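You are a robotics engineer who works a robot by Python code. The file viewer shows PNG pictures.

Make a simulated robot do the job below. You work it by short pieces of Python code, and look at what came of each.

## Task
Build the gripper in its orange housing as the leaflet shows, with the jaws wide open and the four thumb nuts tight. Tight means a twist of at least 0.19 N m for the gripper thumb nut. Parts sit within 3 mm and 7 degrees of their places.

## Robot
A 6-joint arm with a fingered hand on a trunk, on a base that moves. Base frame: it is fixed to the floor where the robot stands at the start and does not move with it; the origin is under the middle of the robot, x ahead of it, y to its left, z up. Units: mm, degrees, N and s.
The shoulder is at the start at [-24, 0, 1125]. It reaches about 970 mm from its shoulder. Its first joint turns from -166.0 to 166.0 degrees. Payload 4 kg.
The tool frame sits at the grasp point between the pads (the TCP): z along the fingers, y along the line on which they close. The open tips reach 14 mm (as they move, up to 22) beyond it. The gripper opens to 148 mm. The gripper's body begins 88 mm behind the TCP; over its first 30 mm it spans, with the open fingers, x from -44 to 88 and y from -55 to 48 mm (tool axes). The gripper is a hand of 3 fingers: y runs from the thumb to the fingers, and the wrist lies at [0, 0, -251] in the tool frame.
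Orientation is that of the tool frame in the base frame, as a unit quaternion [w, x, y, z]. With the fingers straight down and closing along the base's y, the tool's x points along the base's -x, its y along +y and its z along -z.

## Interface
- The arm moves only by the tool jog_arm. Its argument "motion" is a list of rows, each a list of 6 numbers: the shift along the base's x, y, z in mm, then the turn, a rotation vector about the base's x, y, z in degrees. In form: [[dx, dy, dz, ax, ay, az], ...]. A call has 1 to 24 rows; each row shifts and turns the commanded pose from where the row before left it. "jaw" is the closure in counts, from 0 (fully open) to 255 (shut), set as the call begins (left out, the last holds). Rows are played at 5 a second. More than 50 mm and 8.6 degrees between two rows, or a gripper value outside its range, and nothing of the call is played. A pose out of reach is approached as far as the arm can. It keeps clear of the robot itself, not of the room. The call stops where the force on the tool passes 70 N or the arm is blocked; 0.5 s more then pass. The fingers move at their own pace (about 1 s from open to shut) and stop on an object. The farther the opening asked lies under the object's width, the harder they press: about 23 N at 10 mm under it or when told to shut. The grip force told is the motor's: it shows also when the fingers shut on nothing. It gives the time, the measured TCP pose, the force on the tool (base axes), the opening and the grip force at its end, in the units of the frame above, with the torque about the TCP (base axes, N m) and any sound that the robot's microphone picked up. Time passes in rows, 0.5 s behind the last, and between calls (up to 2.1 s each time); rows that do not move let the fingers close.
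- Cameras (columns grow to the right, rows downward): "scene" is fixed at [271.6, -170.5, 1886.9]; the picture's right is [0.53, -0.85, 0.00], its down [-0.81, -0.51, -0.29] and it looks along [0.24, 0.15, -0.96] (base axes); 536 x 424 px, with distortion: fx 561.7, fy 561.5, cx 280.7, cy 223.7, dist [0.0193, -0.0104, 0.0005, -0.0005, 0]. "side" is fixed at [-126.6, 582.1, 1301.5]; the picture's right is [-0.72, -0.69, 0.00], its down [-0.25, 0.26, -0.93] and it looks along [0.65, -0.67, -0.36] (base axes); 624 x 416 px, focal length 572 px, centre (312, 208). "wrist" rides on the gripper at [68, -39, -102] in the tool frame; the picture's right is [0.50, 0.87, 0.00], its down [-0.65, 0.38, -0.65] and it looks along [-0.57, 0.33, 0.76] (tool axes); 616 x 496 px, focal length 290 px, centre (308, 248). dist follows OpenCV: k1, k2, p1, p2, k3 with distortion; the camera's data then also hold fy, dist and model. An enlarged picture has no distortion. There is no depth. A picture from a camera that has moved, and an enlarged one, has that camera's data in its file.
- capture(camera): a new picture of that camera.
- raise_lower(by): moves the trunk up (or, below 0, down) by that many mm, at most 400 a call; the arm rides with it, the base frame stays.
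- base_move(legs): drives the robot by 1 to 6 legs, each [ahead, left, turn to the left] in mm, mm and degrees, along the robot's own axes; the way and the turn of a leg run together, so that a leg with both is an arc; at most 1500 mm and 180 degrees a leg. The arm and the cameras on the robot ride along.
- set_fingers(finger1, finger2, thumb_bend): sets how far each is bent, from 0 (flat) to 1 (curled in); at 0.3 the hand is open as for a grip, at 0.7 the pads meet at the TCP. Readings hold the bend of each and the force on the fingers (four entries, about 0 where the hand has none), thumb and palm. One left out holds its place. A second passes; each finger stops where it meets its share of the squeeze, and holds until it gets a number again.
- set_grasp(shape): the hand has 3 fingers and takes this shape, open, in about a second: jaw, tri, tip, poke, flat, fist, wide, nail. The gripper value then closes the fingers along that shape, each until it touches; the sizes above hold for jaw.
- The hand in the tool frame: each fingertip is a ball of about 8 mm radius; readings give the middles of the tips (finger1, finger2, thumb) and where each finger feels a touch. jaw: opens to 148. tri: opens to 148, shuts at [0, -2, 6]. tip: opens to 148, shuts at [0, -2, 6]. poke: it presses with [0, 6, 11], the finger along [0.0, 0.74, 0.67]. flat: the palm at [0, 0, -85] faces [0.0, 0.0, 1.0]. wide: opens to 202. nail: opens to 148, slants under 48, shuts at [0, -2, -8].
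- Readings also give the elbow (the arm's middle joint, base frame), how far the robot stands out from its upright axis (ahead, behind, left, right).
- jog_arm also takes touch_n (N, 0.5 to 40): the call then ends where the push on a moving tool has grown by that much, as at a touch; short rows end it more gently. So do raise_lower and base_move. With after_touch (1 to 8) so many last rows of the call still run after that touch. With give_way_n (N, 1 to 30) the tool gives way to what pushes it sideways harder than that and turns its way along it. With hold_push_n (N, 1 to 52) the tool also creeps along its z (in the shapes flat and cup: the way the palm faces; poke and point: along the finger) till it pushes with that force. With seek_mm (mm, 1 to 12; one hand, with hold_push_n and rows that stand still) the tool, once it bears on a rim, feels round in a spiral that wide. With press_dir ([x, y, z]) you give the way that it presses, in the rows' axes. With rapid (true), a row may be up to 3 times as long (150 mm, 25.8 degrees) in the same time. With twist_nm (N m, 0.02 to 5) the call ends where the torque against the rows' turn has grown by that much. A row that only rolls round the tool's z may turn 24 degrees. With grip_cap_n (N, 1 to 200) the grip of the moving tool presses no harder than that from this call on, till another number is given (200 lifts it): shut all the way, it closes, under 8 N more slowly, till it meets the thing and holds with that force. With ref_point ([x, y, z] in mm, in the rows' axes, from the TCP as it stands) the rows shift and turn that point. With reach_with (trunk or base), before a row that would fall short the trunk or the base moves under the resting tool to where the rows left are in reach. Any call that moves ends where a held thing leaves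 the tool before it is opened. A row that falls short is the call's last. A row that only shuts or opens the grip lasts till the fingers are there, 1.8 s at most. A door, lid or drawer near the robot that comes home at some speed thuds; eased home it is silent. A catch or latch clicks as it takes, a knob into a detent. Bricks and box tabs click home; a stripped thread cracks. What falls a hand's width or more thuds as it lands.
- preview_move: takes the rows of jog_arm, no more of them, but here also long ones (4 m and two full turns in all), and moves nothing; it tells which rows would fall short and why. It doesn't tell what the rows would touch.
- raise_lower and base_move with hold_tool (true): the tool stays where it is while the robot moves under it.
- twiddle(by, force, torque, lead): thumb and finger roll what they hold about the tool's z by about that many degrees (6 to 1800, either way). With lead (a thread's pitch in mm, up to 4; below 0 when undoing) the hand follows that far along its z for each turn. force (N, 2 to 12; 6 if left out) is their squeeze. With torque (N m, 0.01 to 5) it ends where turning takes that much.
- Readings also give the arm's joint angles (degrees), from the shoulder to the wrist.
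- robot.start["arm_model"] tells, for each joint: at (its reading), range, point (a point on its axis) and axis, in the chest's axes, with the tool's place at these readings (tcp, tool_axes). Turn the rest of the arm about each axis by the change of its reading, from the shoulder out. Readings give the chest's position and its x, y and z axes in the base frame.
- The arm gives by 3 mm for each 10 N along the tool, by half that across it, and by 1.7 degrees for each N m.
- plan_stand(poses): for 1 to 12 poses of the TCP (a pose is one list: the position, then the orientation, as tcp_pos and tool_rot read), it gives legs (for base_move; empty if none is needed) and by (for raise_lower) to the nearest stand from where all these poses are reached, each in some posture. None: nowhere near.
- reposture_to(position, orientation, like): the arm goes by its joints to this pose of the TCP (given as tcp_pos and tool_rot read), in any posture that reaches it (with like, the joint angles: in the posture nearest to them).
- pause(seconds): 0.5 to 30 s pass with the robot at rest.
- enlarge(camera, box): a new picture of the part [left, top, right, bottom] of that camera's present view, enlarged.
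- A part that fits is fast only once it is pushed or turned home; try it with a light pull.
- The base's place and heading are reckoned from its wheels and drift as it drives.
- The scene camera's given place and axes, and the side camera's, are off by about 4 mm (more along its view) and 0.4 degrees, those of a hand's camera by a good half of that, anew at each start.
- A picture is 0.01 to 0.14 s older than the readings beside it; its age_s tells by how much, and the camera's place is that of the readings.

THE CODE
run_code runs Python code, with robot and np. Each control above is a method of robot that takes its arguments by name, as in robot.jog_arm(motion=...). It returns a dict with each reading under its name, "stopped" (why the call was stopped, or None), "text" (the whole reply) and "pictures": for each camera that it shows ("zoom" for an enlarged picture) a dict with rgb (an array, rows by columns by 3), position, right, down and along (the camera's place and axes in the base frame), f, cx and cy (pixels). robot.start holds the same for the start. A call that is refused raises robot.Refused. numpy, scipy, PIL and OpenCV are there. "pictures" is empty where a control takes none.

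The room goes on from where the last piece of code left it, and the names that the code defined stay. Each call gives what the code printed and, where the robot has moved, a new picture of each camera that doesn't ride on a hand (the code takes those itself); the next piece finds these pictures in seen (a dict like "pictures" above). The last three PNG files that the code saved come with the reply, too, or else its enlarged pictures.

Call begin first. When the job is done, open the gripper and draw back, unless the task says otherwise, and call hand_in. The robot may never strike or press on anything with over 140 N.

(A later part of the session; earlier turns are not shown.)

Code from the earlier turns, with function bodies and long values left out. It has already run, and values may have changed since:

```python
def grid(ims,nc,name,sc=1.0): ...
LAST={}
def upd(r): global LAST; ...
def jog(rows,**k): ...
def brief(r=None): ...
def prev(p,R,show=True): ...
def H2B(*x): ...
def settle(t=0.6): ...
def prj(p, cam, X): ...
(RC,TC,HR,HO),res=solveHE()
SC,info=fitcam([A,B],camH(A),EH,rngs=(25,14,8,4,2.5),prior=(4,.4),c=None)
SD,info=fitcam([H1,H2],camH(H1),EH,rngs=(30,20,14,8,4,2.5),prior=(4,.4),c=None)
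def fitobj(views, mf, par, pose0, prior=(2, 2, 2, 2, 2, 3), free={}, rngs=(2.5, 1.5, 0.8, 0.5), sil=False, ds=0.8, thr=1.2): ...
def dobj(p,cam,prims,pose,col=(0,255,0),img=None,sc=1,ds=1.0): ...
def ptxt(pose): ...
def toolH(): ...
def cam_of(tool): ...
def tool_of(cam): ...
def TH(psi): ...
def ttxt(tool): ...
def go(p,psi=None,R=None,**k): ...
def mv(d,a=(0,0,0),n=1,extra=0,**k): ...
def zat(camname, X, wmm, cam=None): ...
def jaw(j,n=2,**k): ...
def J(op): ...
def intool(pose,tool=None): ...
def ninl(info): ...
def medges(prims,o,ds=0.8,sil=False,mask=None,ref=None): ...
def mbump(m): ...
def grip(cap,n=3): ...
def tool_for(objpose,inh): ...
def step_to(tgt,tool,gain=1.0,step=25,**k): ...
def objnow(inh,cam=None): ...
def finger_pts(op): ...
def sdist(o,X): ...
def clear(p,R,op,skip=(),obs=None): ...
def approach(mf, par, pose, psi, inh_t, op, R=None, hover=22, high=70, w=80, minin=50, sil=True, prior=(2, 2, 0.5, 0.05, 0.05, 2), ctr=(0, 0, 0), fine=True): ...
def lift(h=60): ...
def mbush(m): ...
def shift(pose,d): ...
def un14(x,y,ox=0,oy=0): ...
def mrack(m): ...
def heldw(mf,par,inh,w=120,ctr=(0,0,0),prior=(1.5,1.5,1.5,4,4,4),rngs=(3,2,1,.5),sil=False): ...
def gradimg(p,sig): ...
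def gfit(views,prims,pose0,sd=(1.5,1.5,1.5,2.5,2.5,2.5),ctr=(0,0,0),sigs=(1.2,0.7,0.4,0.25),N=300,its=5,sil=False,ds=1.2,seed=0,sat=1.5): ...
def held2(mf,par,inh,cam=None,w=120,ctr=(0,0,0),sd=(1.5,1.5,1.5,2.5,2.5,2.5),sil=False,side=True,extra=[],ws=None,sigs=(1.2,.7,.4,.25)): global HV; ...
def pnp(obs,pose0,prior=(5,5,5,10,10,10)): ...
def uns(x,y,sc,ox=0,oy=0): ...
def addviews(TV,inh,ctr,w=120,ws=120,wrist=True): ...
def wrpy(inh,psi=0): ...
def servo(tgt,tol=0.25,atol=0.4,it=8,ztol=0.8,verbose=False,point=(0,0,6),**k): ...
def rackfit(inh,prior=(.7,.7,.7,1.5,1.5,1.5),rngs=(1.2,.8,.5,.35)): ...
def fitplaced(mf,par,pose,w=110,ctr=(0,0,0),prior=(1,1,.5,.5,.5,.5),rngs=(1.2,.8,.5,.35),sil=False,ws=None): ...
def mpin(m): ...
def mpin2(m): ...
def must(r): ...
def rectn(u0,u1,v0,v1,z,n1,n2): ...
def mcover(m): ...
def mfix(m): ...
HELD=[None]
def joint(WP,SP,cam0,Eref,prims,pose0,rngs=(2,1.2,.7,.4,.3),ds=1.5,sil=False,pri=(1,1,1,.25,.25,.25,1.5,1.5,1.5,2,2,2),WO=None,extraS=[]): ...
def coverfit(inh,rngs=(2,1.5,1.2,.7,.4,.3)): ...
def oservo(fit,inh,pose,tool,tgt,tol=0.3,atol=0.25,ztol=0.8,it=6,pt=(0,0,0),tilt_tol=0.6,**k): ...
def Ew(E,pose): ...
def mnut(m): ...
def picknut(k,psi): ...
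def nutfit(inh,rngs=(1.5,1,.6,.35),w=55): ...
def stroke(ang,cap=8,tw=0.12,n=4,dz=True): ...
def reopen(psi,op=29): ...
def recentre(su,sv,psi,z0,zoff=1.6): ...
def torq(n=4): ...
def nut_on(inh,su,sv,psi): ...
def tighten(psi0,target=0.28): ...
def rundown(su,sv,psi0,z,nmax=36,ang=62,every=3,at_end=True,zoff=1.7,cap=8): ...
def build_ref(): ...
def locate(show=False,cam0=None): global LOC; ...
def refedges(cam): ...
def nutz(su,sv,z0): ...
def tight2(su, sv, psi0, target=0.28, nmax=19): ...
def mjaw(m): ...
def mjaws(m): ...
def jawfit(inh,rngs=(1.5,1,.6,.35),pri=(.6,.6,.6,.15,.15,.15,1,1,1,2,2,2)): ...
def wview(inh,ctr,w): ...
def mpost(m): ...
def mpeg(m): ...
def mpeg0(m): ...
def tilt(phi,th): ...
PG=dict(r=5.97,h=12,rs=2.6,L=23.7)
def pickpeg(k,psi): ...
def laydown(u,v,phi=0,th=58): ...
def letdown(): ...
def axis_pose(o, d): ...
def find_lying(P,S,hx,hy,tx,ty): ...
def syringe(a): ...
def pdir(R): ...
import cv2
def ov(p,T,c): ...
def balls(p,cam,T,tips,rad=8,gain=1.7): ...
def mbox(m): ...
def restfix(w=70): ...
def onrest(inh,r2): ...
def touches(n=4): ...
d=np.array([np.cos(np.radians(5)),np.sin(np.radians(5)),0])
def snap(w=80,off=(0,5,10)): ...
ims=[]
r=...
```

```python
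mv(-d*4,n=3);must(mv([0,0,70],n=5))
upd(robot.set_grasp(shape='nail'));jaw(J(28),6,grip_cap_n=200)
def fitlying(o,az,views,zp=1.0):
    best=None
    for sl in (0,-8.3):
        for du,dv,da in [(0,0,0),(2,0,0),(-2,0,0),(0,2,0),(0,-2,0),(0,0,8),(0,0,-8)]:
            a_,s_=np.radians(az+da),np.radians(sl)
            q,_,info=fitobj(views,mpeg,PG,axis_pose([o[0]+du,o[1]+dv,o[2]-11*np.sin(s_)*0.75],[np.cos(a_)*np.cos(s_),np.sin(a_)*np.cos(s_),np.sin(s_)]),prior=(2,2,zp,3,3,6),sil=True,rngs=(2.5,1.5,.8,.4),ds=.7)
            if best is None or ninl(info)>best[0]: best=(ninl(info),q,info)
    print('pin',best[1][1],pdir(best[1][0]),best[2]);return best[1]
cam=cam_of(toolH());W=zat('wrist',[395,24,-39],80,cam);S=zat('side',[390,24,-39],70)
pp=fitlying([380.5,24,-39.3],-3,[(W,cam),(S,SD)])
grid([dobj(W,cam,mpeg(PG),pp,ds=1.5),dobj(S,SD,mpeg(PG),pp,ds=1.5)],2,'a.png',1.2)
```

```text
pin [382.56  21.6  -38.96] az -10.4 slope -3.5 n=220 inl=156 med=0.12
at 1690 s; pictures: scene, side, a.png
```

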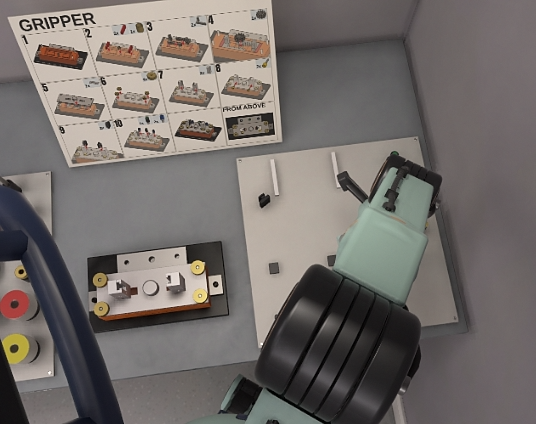

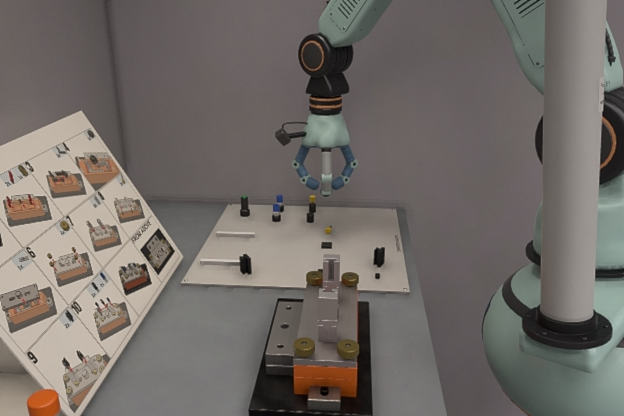

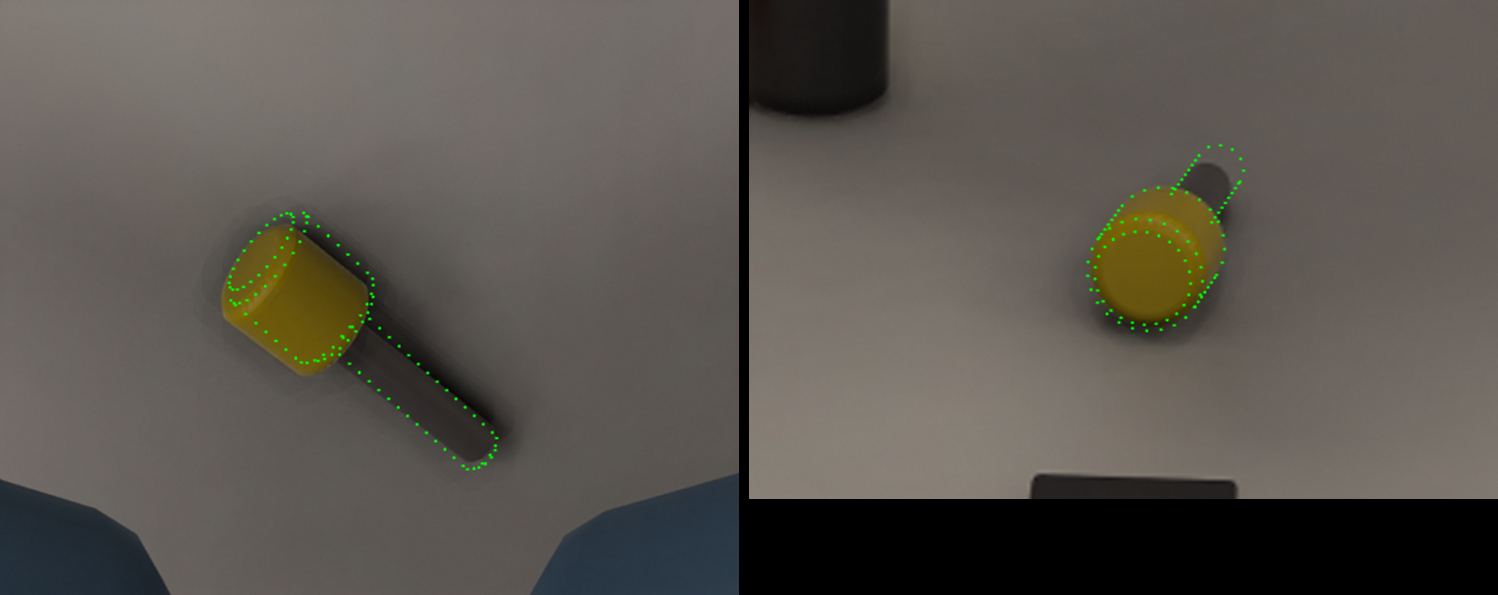

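```python
def wfit(pp,w=70,zp=.3,tp=.3,multi=True,rngs=(3,2,1,.5)):
    cam=cam_of(toolH());W=zat('wrist',shift(pp,[0,0,-15])[1],w,cam);best=None
    for du,dv in ([(0,0),(1.8,0),(-1.8,0),(0,1.8),(0,-1.8)] if multi else [(0,0)]):
        q,_,info=fitobj([(W,cam)],mpeg,PG,(pp[0],pp[1]+[du,dv,0]),prior=(2,2,zp,tp,tp,4),sil=True,rngs=rngs,ds=.6)
        if best is None or ninl(info)>best[0]: best=(ninl(info),q,info)
    q=best[1];print(ttxt(toolH()),'| pin',q[1],pdir(q[0]),best[2],'in tool',intool(q)[1]);return q,dobj(W,cam,mpeg(PG),q,ds=1.5)
def azof(pp): d=-pp[0][:,2];return np.degrees(np.arctan2(d[1],d[0]))
def lying(o,az,sl=-8.3): a_,s_=np.radians(az),np.radians(sl);return axis_pose(o,[np.cos(a_)*np.cos(s_),np.sin(a_)*np.cos(s_),np.sin(s_)])
def psi_for(az):
    psi=az-180
    return psi+360 if psi<-235 else psi
def nail_down(pp):
    ims=[]
    pp,im=wfit(pp);ims.append(im);psi=psi_for(azof(pp));R=TH(psi);t=pp[1]+R@[0,7.1,0]
    must(go([t[0],t[1],-5],psi));must(go([t[0],t[1],-28],psi))
    pp,im=wfit(pp);ims.append(im);T=toolH();e=pp[1]+T[0]@[0,7.1,0]-T[1];da=(psi_for(azof(pp))-psi)
    mv([e[0],e[1],0],[0,0,da]);must(mv([0,0,-44.5-T[1][2]],n=6,touch_n=2.5))
    pp,im=wfit(pp,w=60);T=toolH();e=pp[1]+T[0]@[0,7.1,0]-T[1]
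    if np.abs(e[:2]).max()>0.7: mv([e[0]*.8,e[1]*.8,0],touch_n=2.5)
    r=mv([0,0,-7],n=10,touch_n=2.5);print(ttxt(toolH()),r['contact_force'],r['finger forces'],r.get('touch'),bool(r['stopped']))
    pp,im=wfit(pp,w=60,multi=False);ims.append(im)
    return pp,ims
pp,ims=nail_down(lying([381.5,20.5,-38.3],-8))
grid(ims,3,'a.png',1.)
```

```text
tool [391.52  25.74  42.13] tilt [ 0.37 -0.05] psi -175.07 | pin [382.77  19.92 -38.22] az -7.9 slope -8.4 n=184 inl=181 med=0.04 in tool [-4.53 -9.14 80.39]
tool [389.76  20.39 -27.67] tilt [-0.23 -0.07] psi 172.21 | pin [382.31  20.17 -38.21] az -7.7 slope -8.5 n=138 inl=135 med=0.04 in tool [-1.27 -7.34 10.54]
tool [389.42  20.14 -42.97] tilt [-0.35 -0.04] psi 172.21 | pin [382.97  20.71 -37.99] az -8.0 slope -8.6 n=183 inl=163 med=0.07 in tool [-0.29 -6.47 -4.98]
tool [389.71  19.25 -47.27] tilt [-0.23 -0.07] psi 172.32 [-0.2, -0.5, 0.6] [0.3, 0.0, 0.1, 0.0, 0.1, 0.0] [[15.0, 7.6, 0.3], None, None] True
tool [389.71  19.25 -47.27] tilt [-0.23 -0.07] psi 172.32 | pin [383.32  20.17 -37.92] az -8.0 slope -8.7 n=183 inl=183 med=0.04 in tool [ 0.1  -6.47 -9.34]
at 1696 s; pictures: scene, side, a.png
```

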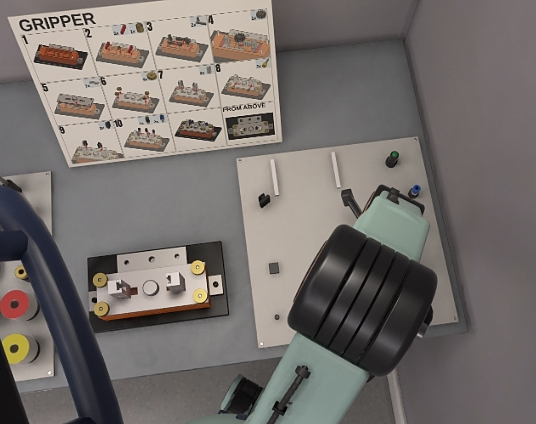

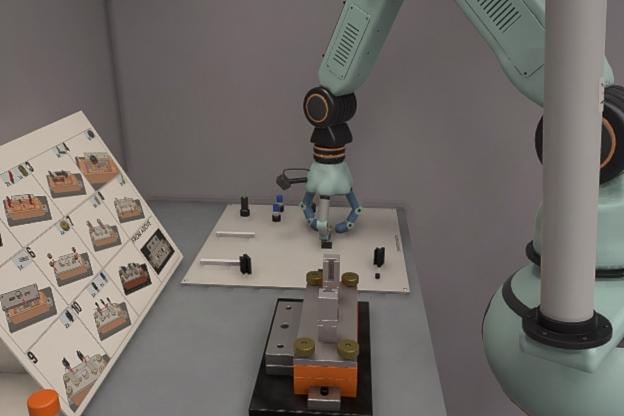

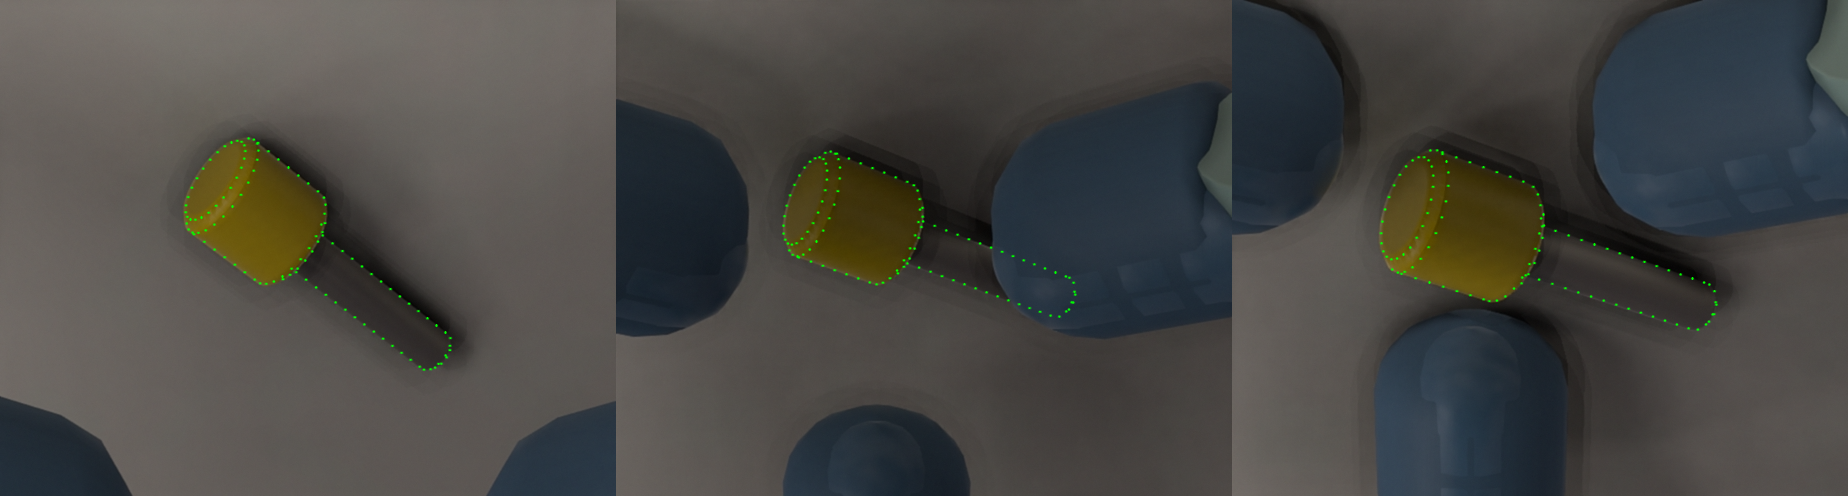

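```python
def nail_grip():
    r=jog([[0]*6]*4,hold_push_n=3)
    r=jog([[0]*6]*10,jaw=255,grip_cap_n=5,hold_push_n=3);print(r['opening'],r['finger forces'],r['fingertips'],r.get('touch'))
    r=mv([0,0,16],n=3);print(r['opening'],r['finger forces'],r['fingertips'],r.get('touch'),r['stopped'])
    I0=(np.array([[1.,0,0],[0,0,-1],[0,1,0]]),np.array([0.3,-7.2,-8.9]))
    inh,im=heldw(mpeg,PG,I0,w=55,ctr=(0,0,-15),sil=True,prior=(1.,1.,1.,4,4,4),rngs=(2,1,.5));print(pdir(toolH()[0]@inh[0]),ttxt(toolH()))
    return inh,im
inh,im0=nail_grip();ims=[im0]
if 10.5<LAST['opening']<14:
    must(go([370,60,-10],172.3-360,step=12));must(go([360,120,-10],-90,step=12,astep=5))
    cam=cam_of(toolH());W=zat('wrist',[360,175,-40],90,cam);S=zat('side',[360,187,-42],100)
    BR=dict(a=3.5,b=36.5,h=7.)
    bp,BR,info=fitobj([(W,cam),(S,SD)],mbox,BR,(np.eye(3),np.array([360,187,-38.3])),prior=(3,3,1,.05,.05,2),free=dict(a=1,b=2,h=1),rngs=(4,2.5,1.5,.8,.5))
    print(ptxt(bp),BR,info,LAST['opening'])
    ims+=[dobj(W,cam,mbox(BR),bp,ds=2),dobj(S,SD,mbox(BR),bp,ds=2)]
grid(ims,3,'a.png',1.)
```

```text
12.4 [4.6, 4.4, 0.0, 0.0, 3.4, 0.0] [[11.6, 6.1, -9.3], [-10.9, 5.8, -9.3], [-0.2, -14.3, -9.1]] [[8.3, 4.6, -6.0], [-7.3, 4.6, -6.8], [0.1, -9.1, -7.4]]
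12.0 [3.2, 3.5, 0.0, 0.0, 2.5, 0.0] [[12.3, 5.6, -7.9], [-10.9, 5.8, -9.3], [-0.2, -14.3, -9.1]] [[6.0, 4.0, -6.9], [-5.7, 4.0, -8.2], [-0.2, -7.4, -7.7]] None
in hand [ 0.33 -6.96 -9.08] world rpy [-84.63  -0.32  81.91] n=69 inl=68 med=0.04
az -8.1 slope -5.4 tool [388.03  17.53 -34.57] tilt [-0.35 -0.04] psi 172.32
t=[358.12 184.92 -37.18] rpy=[ 0.02 -0.    0.25] {'a': np.float64(4.312910466545708), 'b': np.float64(35.583999076953546), 'h': np.float64(6.440094821965393)} n=288 inl=269 med=0.03 11.9
at 1706 s; pictures: scene, side, a.png
```

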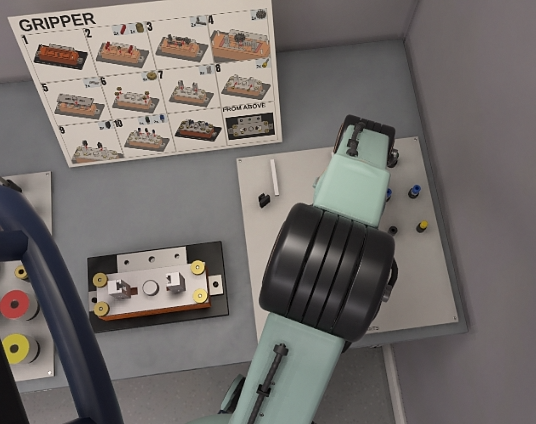

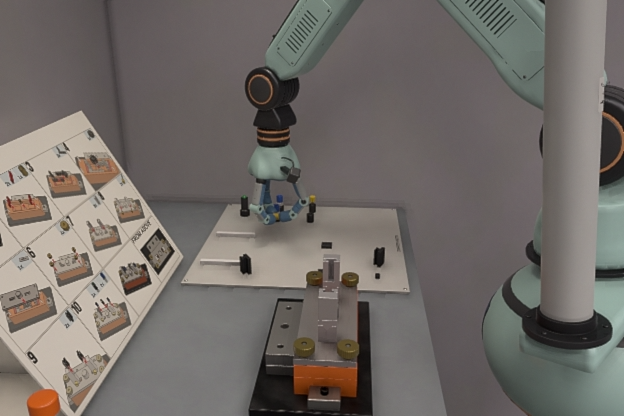

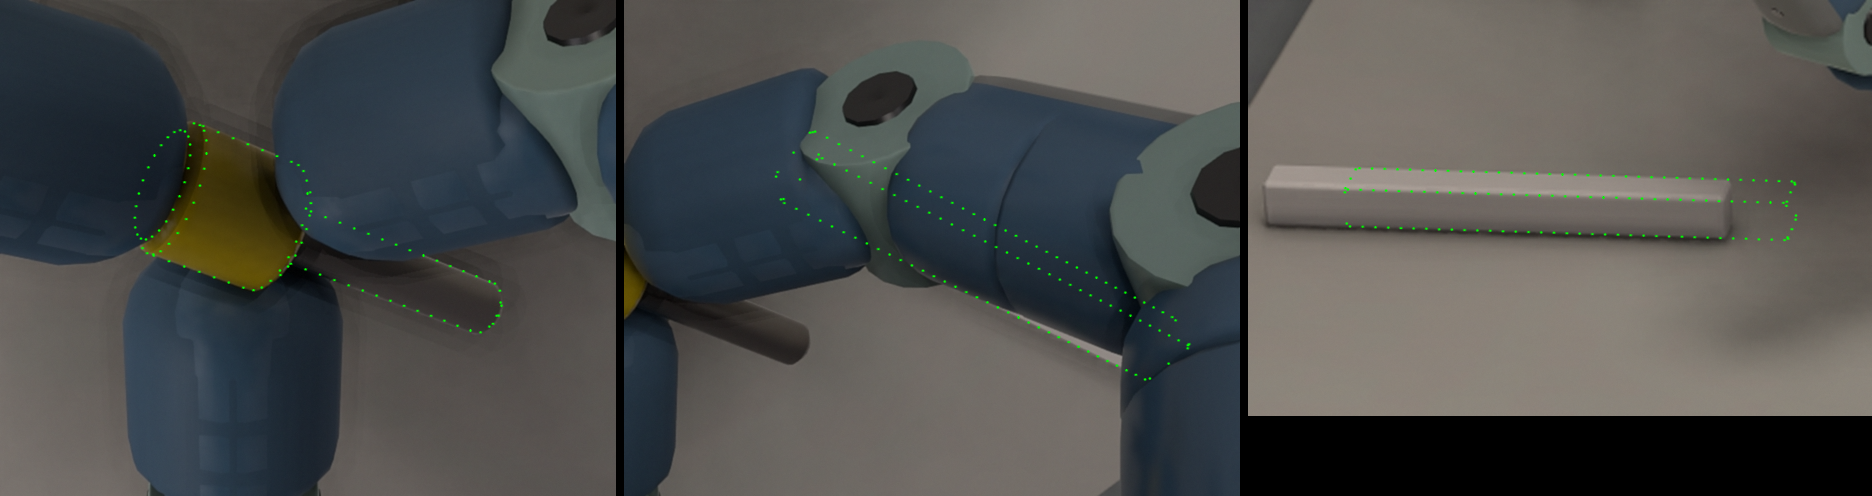

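```python
must(go([345,135,-18],-90,step=10))
cam=cam_of(toolH());W=zat('wrist',[360,185,-40],90,cam);S=zat('side',[360,195,-42],100);P=zat('scene',[360,195,-42],120)
BR=dict(a=3.5,b=37,h=7.)
bp,BR,info=fitobj([(W,cam),(S,SD),(P,SC)],mbox,BR,(np.eye(3),np.array([360,197,-38.3])),prior=(3,3,1,.05,.05,2),free=dict(a=1,b=2,h=1),rngs=(4,2.5,1.5,.8,.5))
print(ptxt(bp),BR,info,LAST['opening'])
grid([dobj(W,cam,mbox(BR),bp,ds=2),dobj(S,SD,mbox(BR),bp,ds=2),dobj(P,SC,mbox(BR),bp,ds=2)],3,'a.png',1.)
```

```text
t=[358.02 196.64 -37.35] rpy=[ 0.01 -0.01  0.28] {'a': np.float64(3.8479835619286438), 'b': np.float64(37.23928699143744), 'h': np.float64(6.410688923546484)} n=520 inl=407 med=0.05 11.9
at 1708 s; pictures: scene, side, a.png
```

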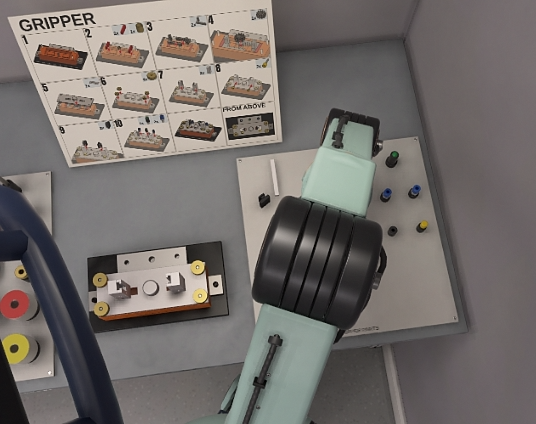

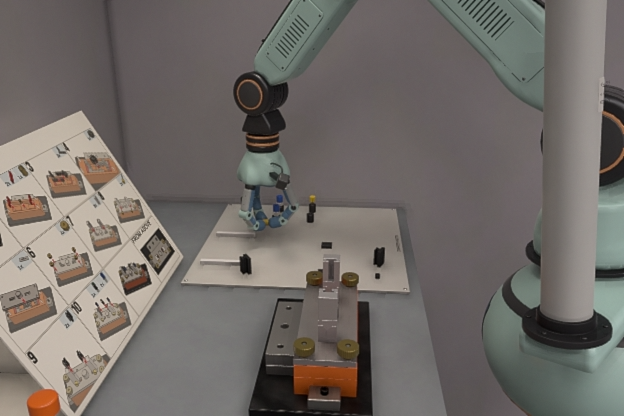

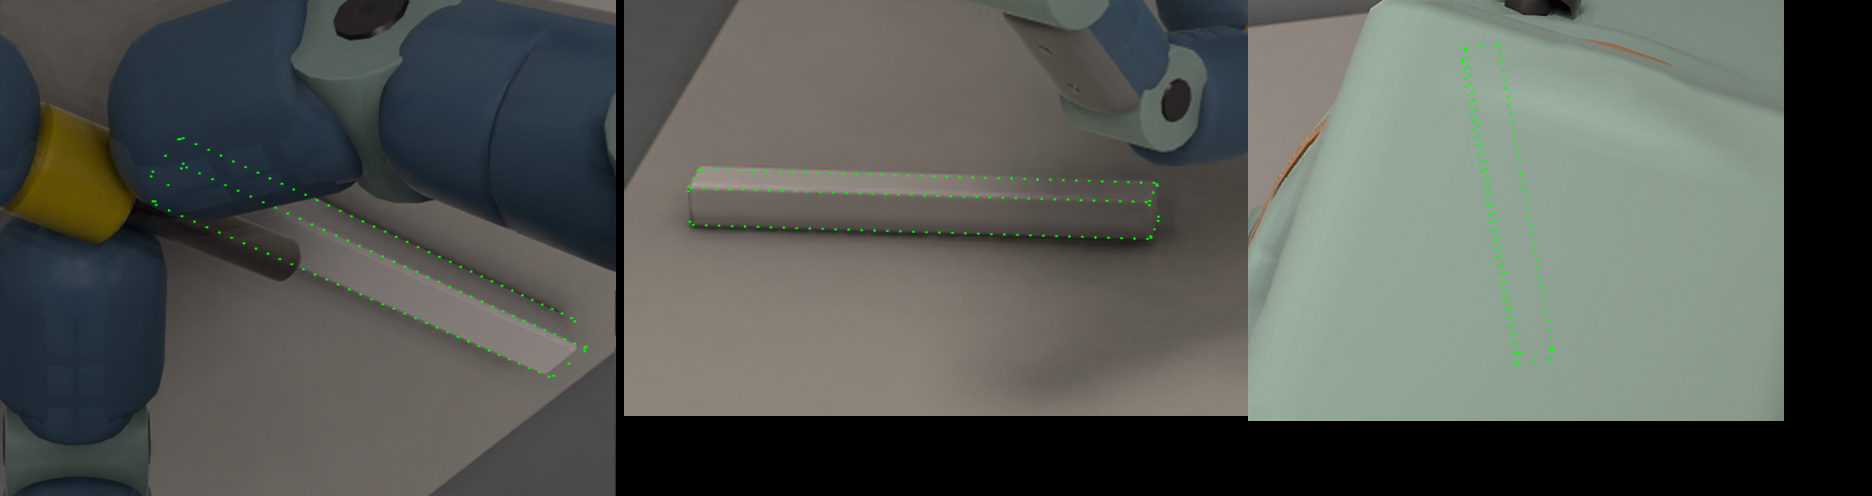

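```python
BR=dict(a=3.7,b=37.2,h=7.);bp=(np.eye(3),np.array([359,196.6,-38.3]))
def barfix(z=-38.3,w=100,zp=.02):
    cam=cam_of(toolH());W=zat('wrist',[359,190,-38],w,cam);best=None
    for du in (-1.5,0,1.5):
        b,_,info=fitobj([(W,cam)],mbox,BR,(np.eye(3),np.array([359+du,196.6,z])),prior=(2,.3,zp,.05,.05,.5),rngs=(2.5,1.5,.8,.5))
        if best is None or ninl(info)>best[0]: best=(ninl(info),b,info)
    b=best[1];print(ttxt(toolH()),'bar',ptxt(b),best[2]);return b,dobj(W,cam,mbox(BR),b,ds=2)
def onbar(inh,b):
    T=toolH();hc=T[1]+T[0]@(inh[1]+inh[0]@[0,0,-6]);e=shift(b,[0,-BR['b']+5,6])[1]-hc;print('err',e,pdir(T[0]@inh[0]));return e
def inhand(inh,**k):
    inh,im=heldw(mpeg,PG,inh,w=55,ctr=(0,0,-15),sil=True,prior=k.get('prior',(1.,1.,1.,4,4,4)),rngs=(2,1,.5));print(pdir(toolH()[0]@inh[0]));return inh,im
inh,im0=inhand(inh)
b,_=barfix();e=onbar(inh,b);mv([e[0],e[1],0],n=4);must(mv([0,0,e[2]+4],n=5,touch_n=2))
b,im1=barfix();e=onbar(inh,b);mv([e[0]*.8,e[1]*.8,0])
b,im1=barfix();e=onbar(inh,b)
r=mv([0,0,-7],n=12,touch_n=1.3);brief()
inh,im0=inhand(inh);T=toolH();zt=(T[1]+T[0]@(inh[1]+inh[0]@[0,0,-10]))[2]-6;print('top',zt)
b,im1=barfix(z=zt);e=onbar(inh,b)
grid([im0,im1,zat('side',[359,170,-33],70)['rgb']],3,'a.png',1.)
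```

```text
in hand [ 0.37 -7.23 -8.73] world rpy [-84.92   0.04 178.49] n=58 inl=56 med=0.03
az 88.5 slope -5.1
tool [343.61 136.92 -17.98] tilt [-0.08  0.09] psi -90.15 bar t=[358.74 196.37 -38.3 ] rpy=[-0.01 -0.01  0.03] n=225 inl=155 med=0.10
err [ 15.36  28.51 -22.51] az 88.5 slope -5.1
tool [361.51 164.31 -35.49] tilt [0.33 0.03] psi -90.15 bar t=[361.12 196.12 -38.3 ] rpy=[ 0.01 -0.    0.02] n=186 inl=103 med=0.18
err [-0.1   0.87 -5.  ] az 88.5 slope -5.1
tool [361.44 164.23 -35.39] tilt [0.33 0.03] psi -90.15 bar t=[361.16 196.12 -38.3 ] rpy=[ 0.01 -0.    0.13] n=184 inl=112 med=0.15
err [ 0.08  0.94 -5.1 ] az 88.5 slope -5.1
pos [655.8 -61.3 863.5] rpy [  0.04  -0.36 -50.31] F [0.3, -0.3, 1.0] T [0.02, -0.03, 0.0] open 10.8 grip 5.1 STOP:stopped in row 10: the force on the tool changed by as much as was asked; the commanded pose now lies on the row's line, as far along as the tool got
in hand [ 0.44 -7.31 -9.03] world rpy [ -86.31    0.33 -179.97] n=57 inl=56 med=0.05
az 90.0 slope -3.7
top -38.007135238441634
tool [360.49 164.5  -40.39] tilt [0.33 0.03] psi -90.15 bar t=[360.22 196.15 -38.01] rpy=[-0.01 -0.    0.01] n=192 inl=113 med=0.14
err [ 0.25  0.78 -0.25] az 90.0 slope -3.7
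at 1713 s; pictures: scene, side, a.png
```

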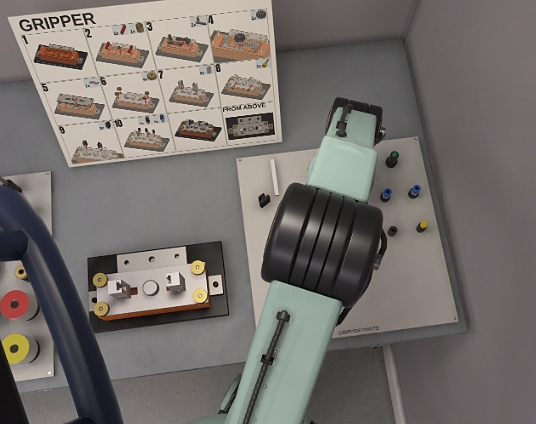

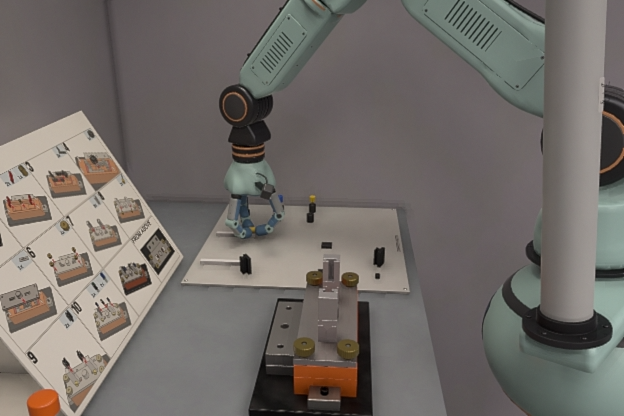

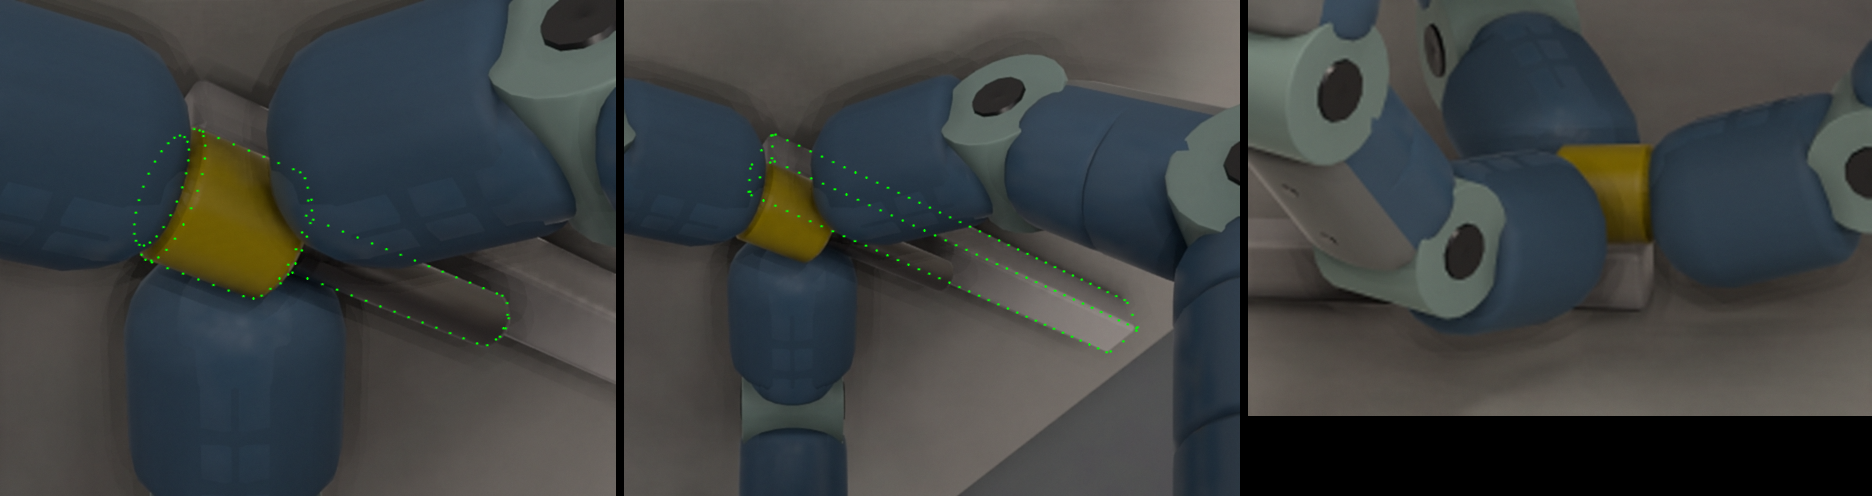

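```python
def nail_release():
    ims=[]
    jaw(255,2,grip_cap_n=1.5)
    for op in(14,17,22,28): jaw(J(op),3);print(op,LAST['opening'],LAST['contact_force'])
    T=toolH();X=T[1]+T[0]@[0,8,-5]
    ims.append(zat('wrist',X,70,cam_of(T))['rgb']);settle(3)
    ims.append(zat('wrist',X,70,cam_of(toolH()))['rgb'])
    return ims,X
ims,X=nail_release()
ims.append(zat('side',[359,170,-33],70)['rgb'])
grid([np.clip(i*1.5,0,255).astype(np.uint8) for i in ims],3,'a.png',1.0)
```

```text
14 13.6 [-0.6, 0.0, 0.4]
17 16.6 [-0.2, -0.4, 0.2]
22 21.1 [0.1, 0.6, 0.1]
28 27.6 [0.7, 1.2, -0.4]
at 1721 s; pictures: scene, side, a.png
```

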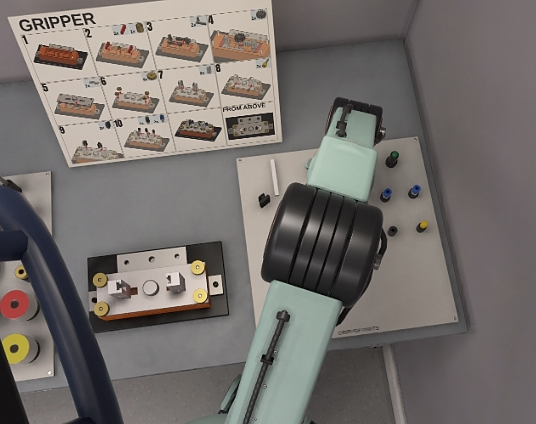

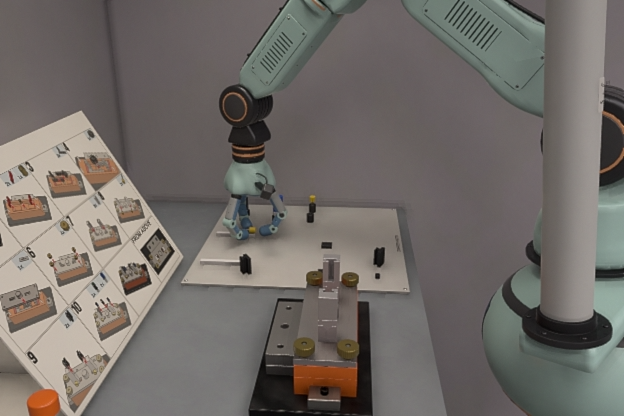

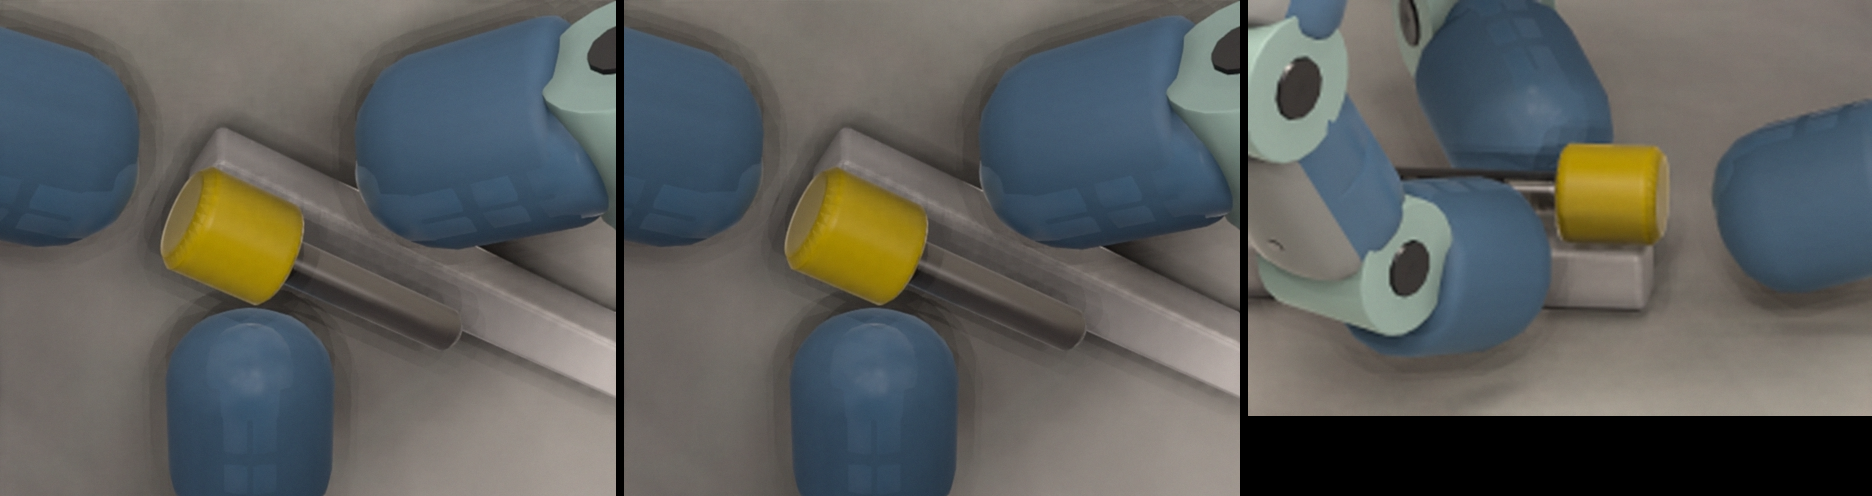

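```python
def to_tip():
    T=toolH();p0=lying(T[1]+T[0]@[0.4,-7.3,-9.0],90,0)
    p0,im=wfit(p0,w=60,zp=.05,tp=.3,multi=False)
    must(mv([0,0,15],n=5));must(mv([0,0,60],n=3))
    upd(robot.set_grasp(shape='tip'));jaw(J(24),6,grip_cap_n=200)
    must(mv([0,0,-45],n=3));
    pp,im0=wfit(p0,w=60,zp=.05,tp=.3);T=toolH();e=pp[1]+T[0]@[0,7.1,0]-T[1]
    if np.abs(e[:2]).max()>1: mv([e[0]*.7,e[1]*.7,0])
    must(mv([0,0,-15],n=6,touch_n=2))
    for k in range(3):
        T=toolH();pp=(pp[0],np.array([pp[1][0],pp[1][1],T[1][2]-6]))
        pp,im=wfit(pp,w=60,zp=.05,tp=.3,multi=False);e=pp[1]+T[0]@[0,7.1,0]-T[1]
        if np.abs(e[:2]).max()<0.5 or k==2: break
        mv([e[0]*.7,e[1]*.7,0],touch_n=2)
    return pp,[im0,im,balls(zat('side',[359,170,-33],70),SD,T,LAST['fingertips'],6.4,1.4)]
pp,ims=to_tip()
grid(ims,3,'a.png',1.)
```

```text
tool [360.49 164.5  -40.59] tilt [0.33 0.03] psi -90.15 | pin [360.41 156.51 -31.6 ] az 90.3 slope -0.3 n=185 inl=177 med=0.05 in tool [ 0.01 -7.98 -8.99]
tool [359.97 164.17 -10.59] tilt [ 0.38 -0.07] psi -90.15 | pin [360.63 155.97 -31.6 ] az 89.6 slope -0.4 n=157 inl=140 med=0.03 in tool [-0.54 -8.17 21.02]
tool [360.93 164.4  -25.19] tilt [0.33 0.03] psi -90.15 | pin [360.03 156.25 -31.2 ] az 90.0 slope -0.5 n=186 inl=181 med=0.08 in tool [ 0.92 -8.15  6.  ]
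tool [360.27 163.91 -25.49] tilt [0.33 0.03] psi -90.15 | pin [359.48 156.8  -31.49] az 89.9 slope -0.7 n=185 inl=180 med=0.07 in tool [ 0.8  -7.11  6.  ]
tool [359.1  162.67 -24.19] tilt [0.33 0.03] psi -90.15 | pin [359.3  155.44 -30.19] az 89.8 slope -0.8 n=185 inl=177 med=0.07 in tool [-0.19 -7.24  6.  ]
at 1731 s; pictures: scene, side, a.png
```

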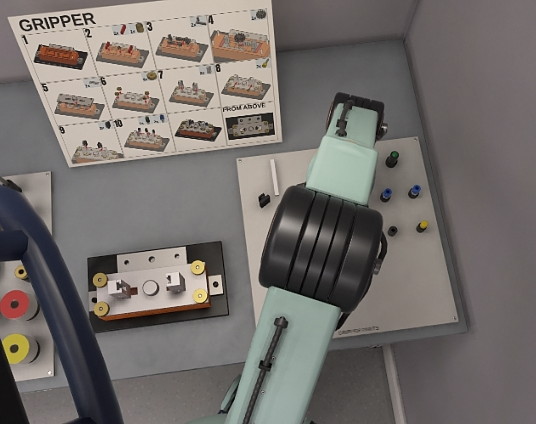

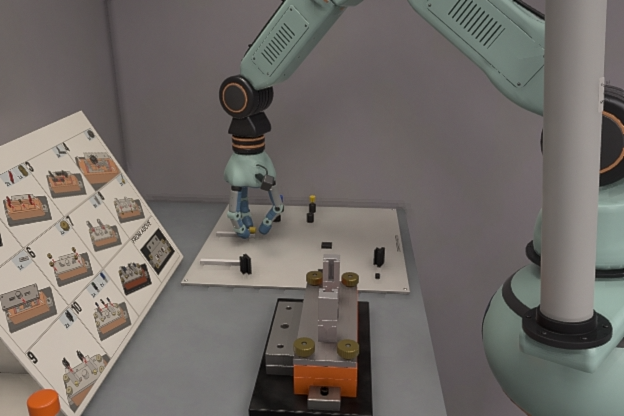

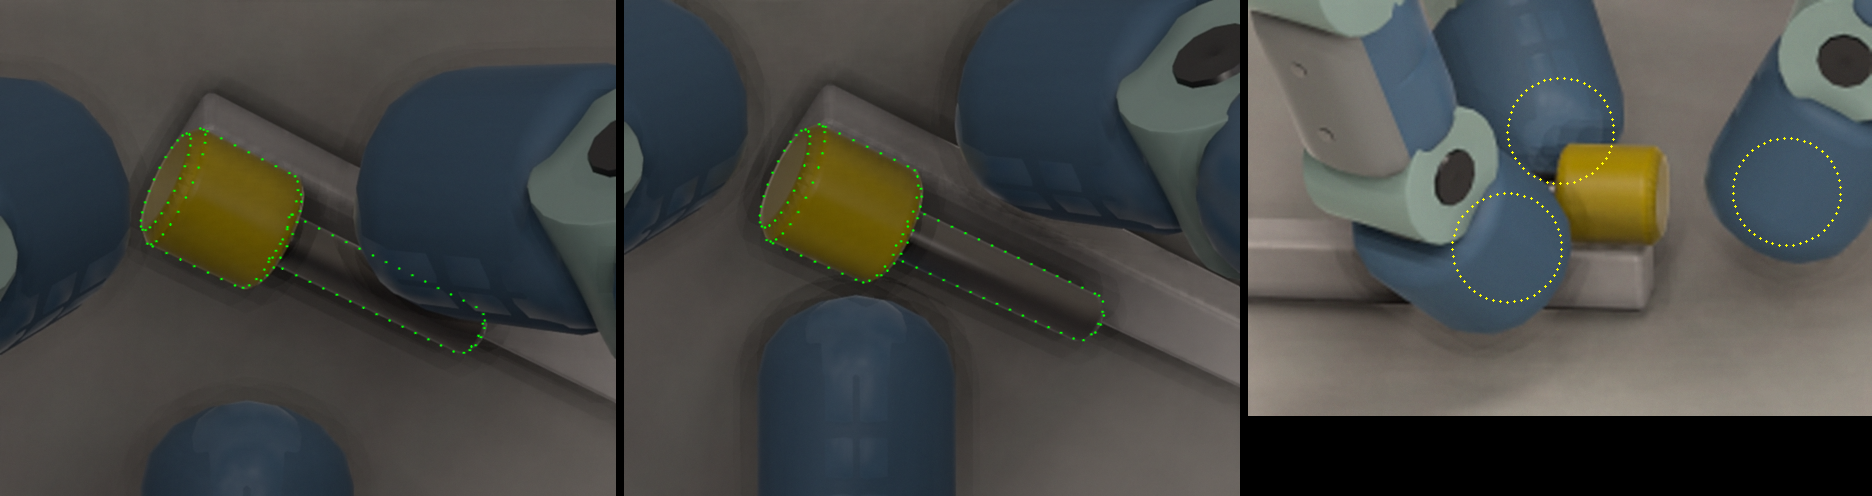

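```python
mv([0,0,-0.6])
r=jaw(255,1,grip_cap_n=3);jog([[0]*6]*2);touches(3)
I1=(np.array([[1.,0,0],[0,0,-1],[0,1,0]]),np.array([0.,-7.2,6]))
inh,im0=inhand(I1);ims=[im0]
if 10<LAST['opening']<14.5:
    r=mv([0,0,4],n=3);touches(3);inh,im=inhand(inh);ims.append(im)
    settle(6);touches(2);inh,im=inhand(inh);ims.append(im)
grid(ims,3,'a.png',1.)
```

```text
open 11.2 grip 2.8 [3.0, 2.9, 0.0, 0.1, 2.7, 0.0] F [-0.5, -0.3, 0.5] 
 tips [[10.9, 5.3, 5.6], [-12.4, 7.2, 6.2], [-0.4, -13.1, 6.5]] 
 touch [[4.7, 4.8, 6.1], [-6.9, 4.0, 6.1], [-0.0, -7.0, 5.7]]
in hand [-0.4  -6.61  5.45] world rpy [-89.01   0.34 178.73] n=72 inl=65 med=0.07
az 88.7 slope -1.0
open 11.2 grip 3.3 [3.0, 3.0, 0.1, 0.0, 2.8, 0.0] F [0.3, 0.0, -0.2] 
 tips [[10.9, 5.3, 5.6], [-12.4, 7.2, 6.2], [-0.4, -13.1, 6.5]] 
 touch [[5.5, 5.0, 6.5], [-6.8, 4.0, 6.1], [-0.0, -7.1, 5.8]]
in hand [-0.06 -6.78  5.11] world rpy [-89.     0.34 178.54] n=73 inl=68 med=0.04
az 88.5 slope -1.0
open 11.6 grip 2.9 [2.9, 3.2, 0.0, 0.1, 2.6, 0.0] F [0.2, -0.2, -0.2] 
 tips [[10.6, 6.8, 5.7], [-12.4, 7.2, 6.2], [-0.4, -13.1, 6.5]] 
 touch [[4.8, 5.2, 6.4], [-7.0, 4.4, 6.0], [0.2, -7.1, 5.6]]
in hand [ 0.13 -6.69  4.81] world rpy [-88.57   0.37 177.2 ] n=74 inl=68 med=0.03
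az 87.2 slope -1.4
at 1743 s; pictures: scene, side, a.png
```

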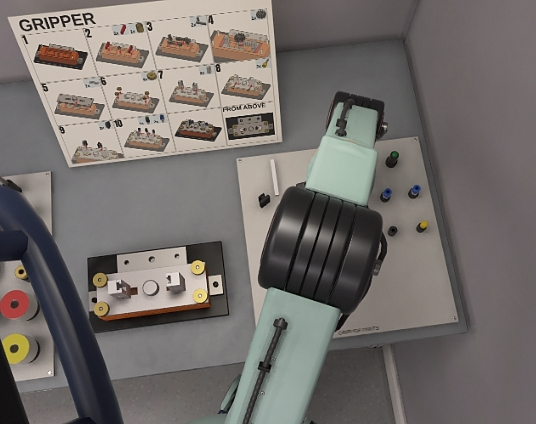

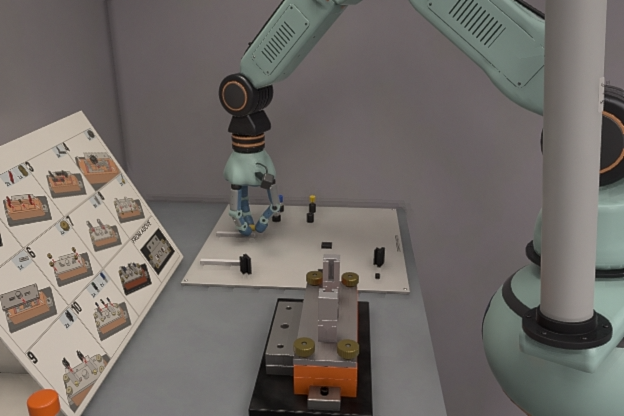

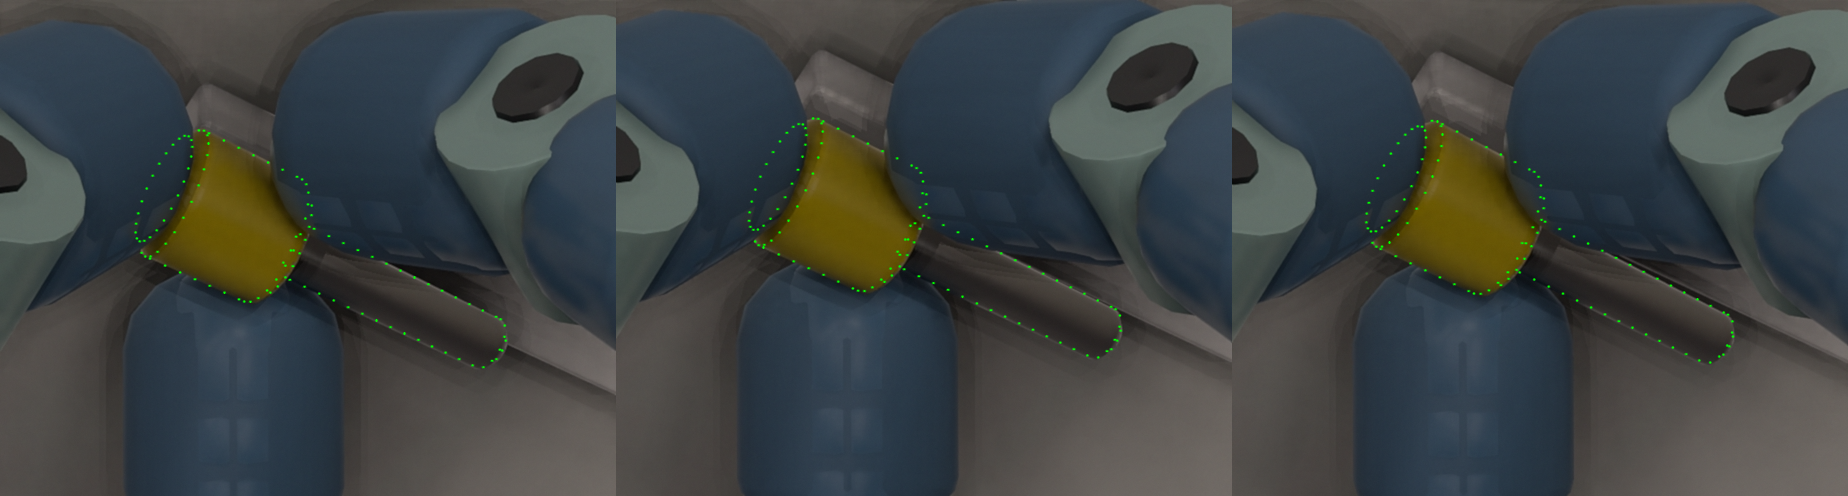

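```python
def inhand6(inh,z=6.0):
    i0=(inh[0],np.array([inh[1][0],inh[1][1],z]))
    a,im=heldw(mpeg,PG,i0,w=55,ctr=(0,0,-15),sil=True,prior=(1.,1.,.05,1.5,1.5,4),rngs=(2,1,.5));print(pdir(toolH()[0]@a[0]));return a,im
inh,_=inhand6(inh)
prev(H2B(47.4,-50,25),HR@TH(-90));prev(H2B(-47.4,-50,25),HR@TH(-90))
must(mv([0,0,20],n=4));must(go([330,130,50],-90,step=15));must(go([150,-55,50],-90,step=18));must(go([47.4,-55,45],-90,step=15))
print(LAST['opening'],LAST['finger forces'],LAST.get('touch'))
must(go([47.4,-52,25.5],-90,step=5,touch_n=2));brief()
HELD[0]=None
cam=locate(show=True);T=tool_of(cam);print(ttxt(T),ttxt(toolH()))
inh,im0=inhand6(inh)
W=zat('wrist',[47.4,-16,18.8],50,cam);S=zat('side',[47.4,-25,20],70)
def hole_ov(p,cam,u,z,r=2.95,gain=1.4,im=None):
    im=np.clip(p['rgb']*gain,0,255).astype(np.uint8).copy() if im is None else im
    t=np.linspace(0,2*np.pi,24)
    for q in prj(p,cam,np.stack([u+r*np.cos(t),-10.9+0*t,z+r*np.sin(t)],1)): cv2.circle(im,(int(round(q[0])),int(round(q[1]))),1,(255,0,0),-1)
    return im
pose=(T[0]@inh[0],T[1]+T[0]@inh[1]);print(pose[1],'tip',shift(pose,[0,0,-35.65])[1])
grid([im0,hole_ov(W,cam,47.4,18.85),dobj(S,SD,mpeg(PG),pose,ds=1.5)],3,'a.png',1.)
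```

```text
in hand [-0.53 -6.17  6.  ] world rpy [-89.21   0.37 177.43] n=74 inl=65 med=0.04
az 87.4 slope -0.8
[290.48  41.68 928.69] every row is in reach | fingertips at the last pose, as now bent (base frame): [[289.0, 55.0, 921.0], [304.0, 38.0, 921.0], [281.0, 34.0, 921.0]]
[229.75 114.47 928.64] every row is in reach | fingertips at the last pose, as now bent (base frame): [[228.0, 128.0, 921.0], [243.0, 110.0, 921.0], [220.0, 107.0, 921.0]]
10.8 [2.9, 3.1, 0.1, 0.0, 2.7, 0.0] [[5.2, 4.8, 6.5], [-5.5, 4.2, 6.4], [0.0, -7.0, 6.0]]
pos [289.   41.1 929. ] rpy [ -0.05  -0.15 -50.41] F [0.5, -0.9, 0.0] T [0.01, -0.01, -0.04] open 10.8 grip 3.4
loc {'d': array([1.23, 0.02, 0.09, 0.16, 0.03, 0.01]), 'n': 330, 'inl': 314, 'med': 0.2619085454558814}
tool [ 48.12 -51.49  25.4 ] tilt [0.1  0.09] psi -90.25 tool [ 46.9  -51.51  25.31] tilt [ 0.13 -0.07] psi -90.26
in hand [-0.38 -6.65  6.  ] world rpy [-89.55   0.16 177.87] n=75 inl=73 med=0.04
az 87.9 slope -0.5
[ 48.48 -58.13  19.39] tip [ 49.8  -22.51  19.21]
at 1754 s; pictures: scene, side, a.png
```

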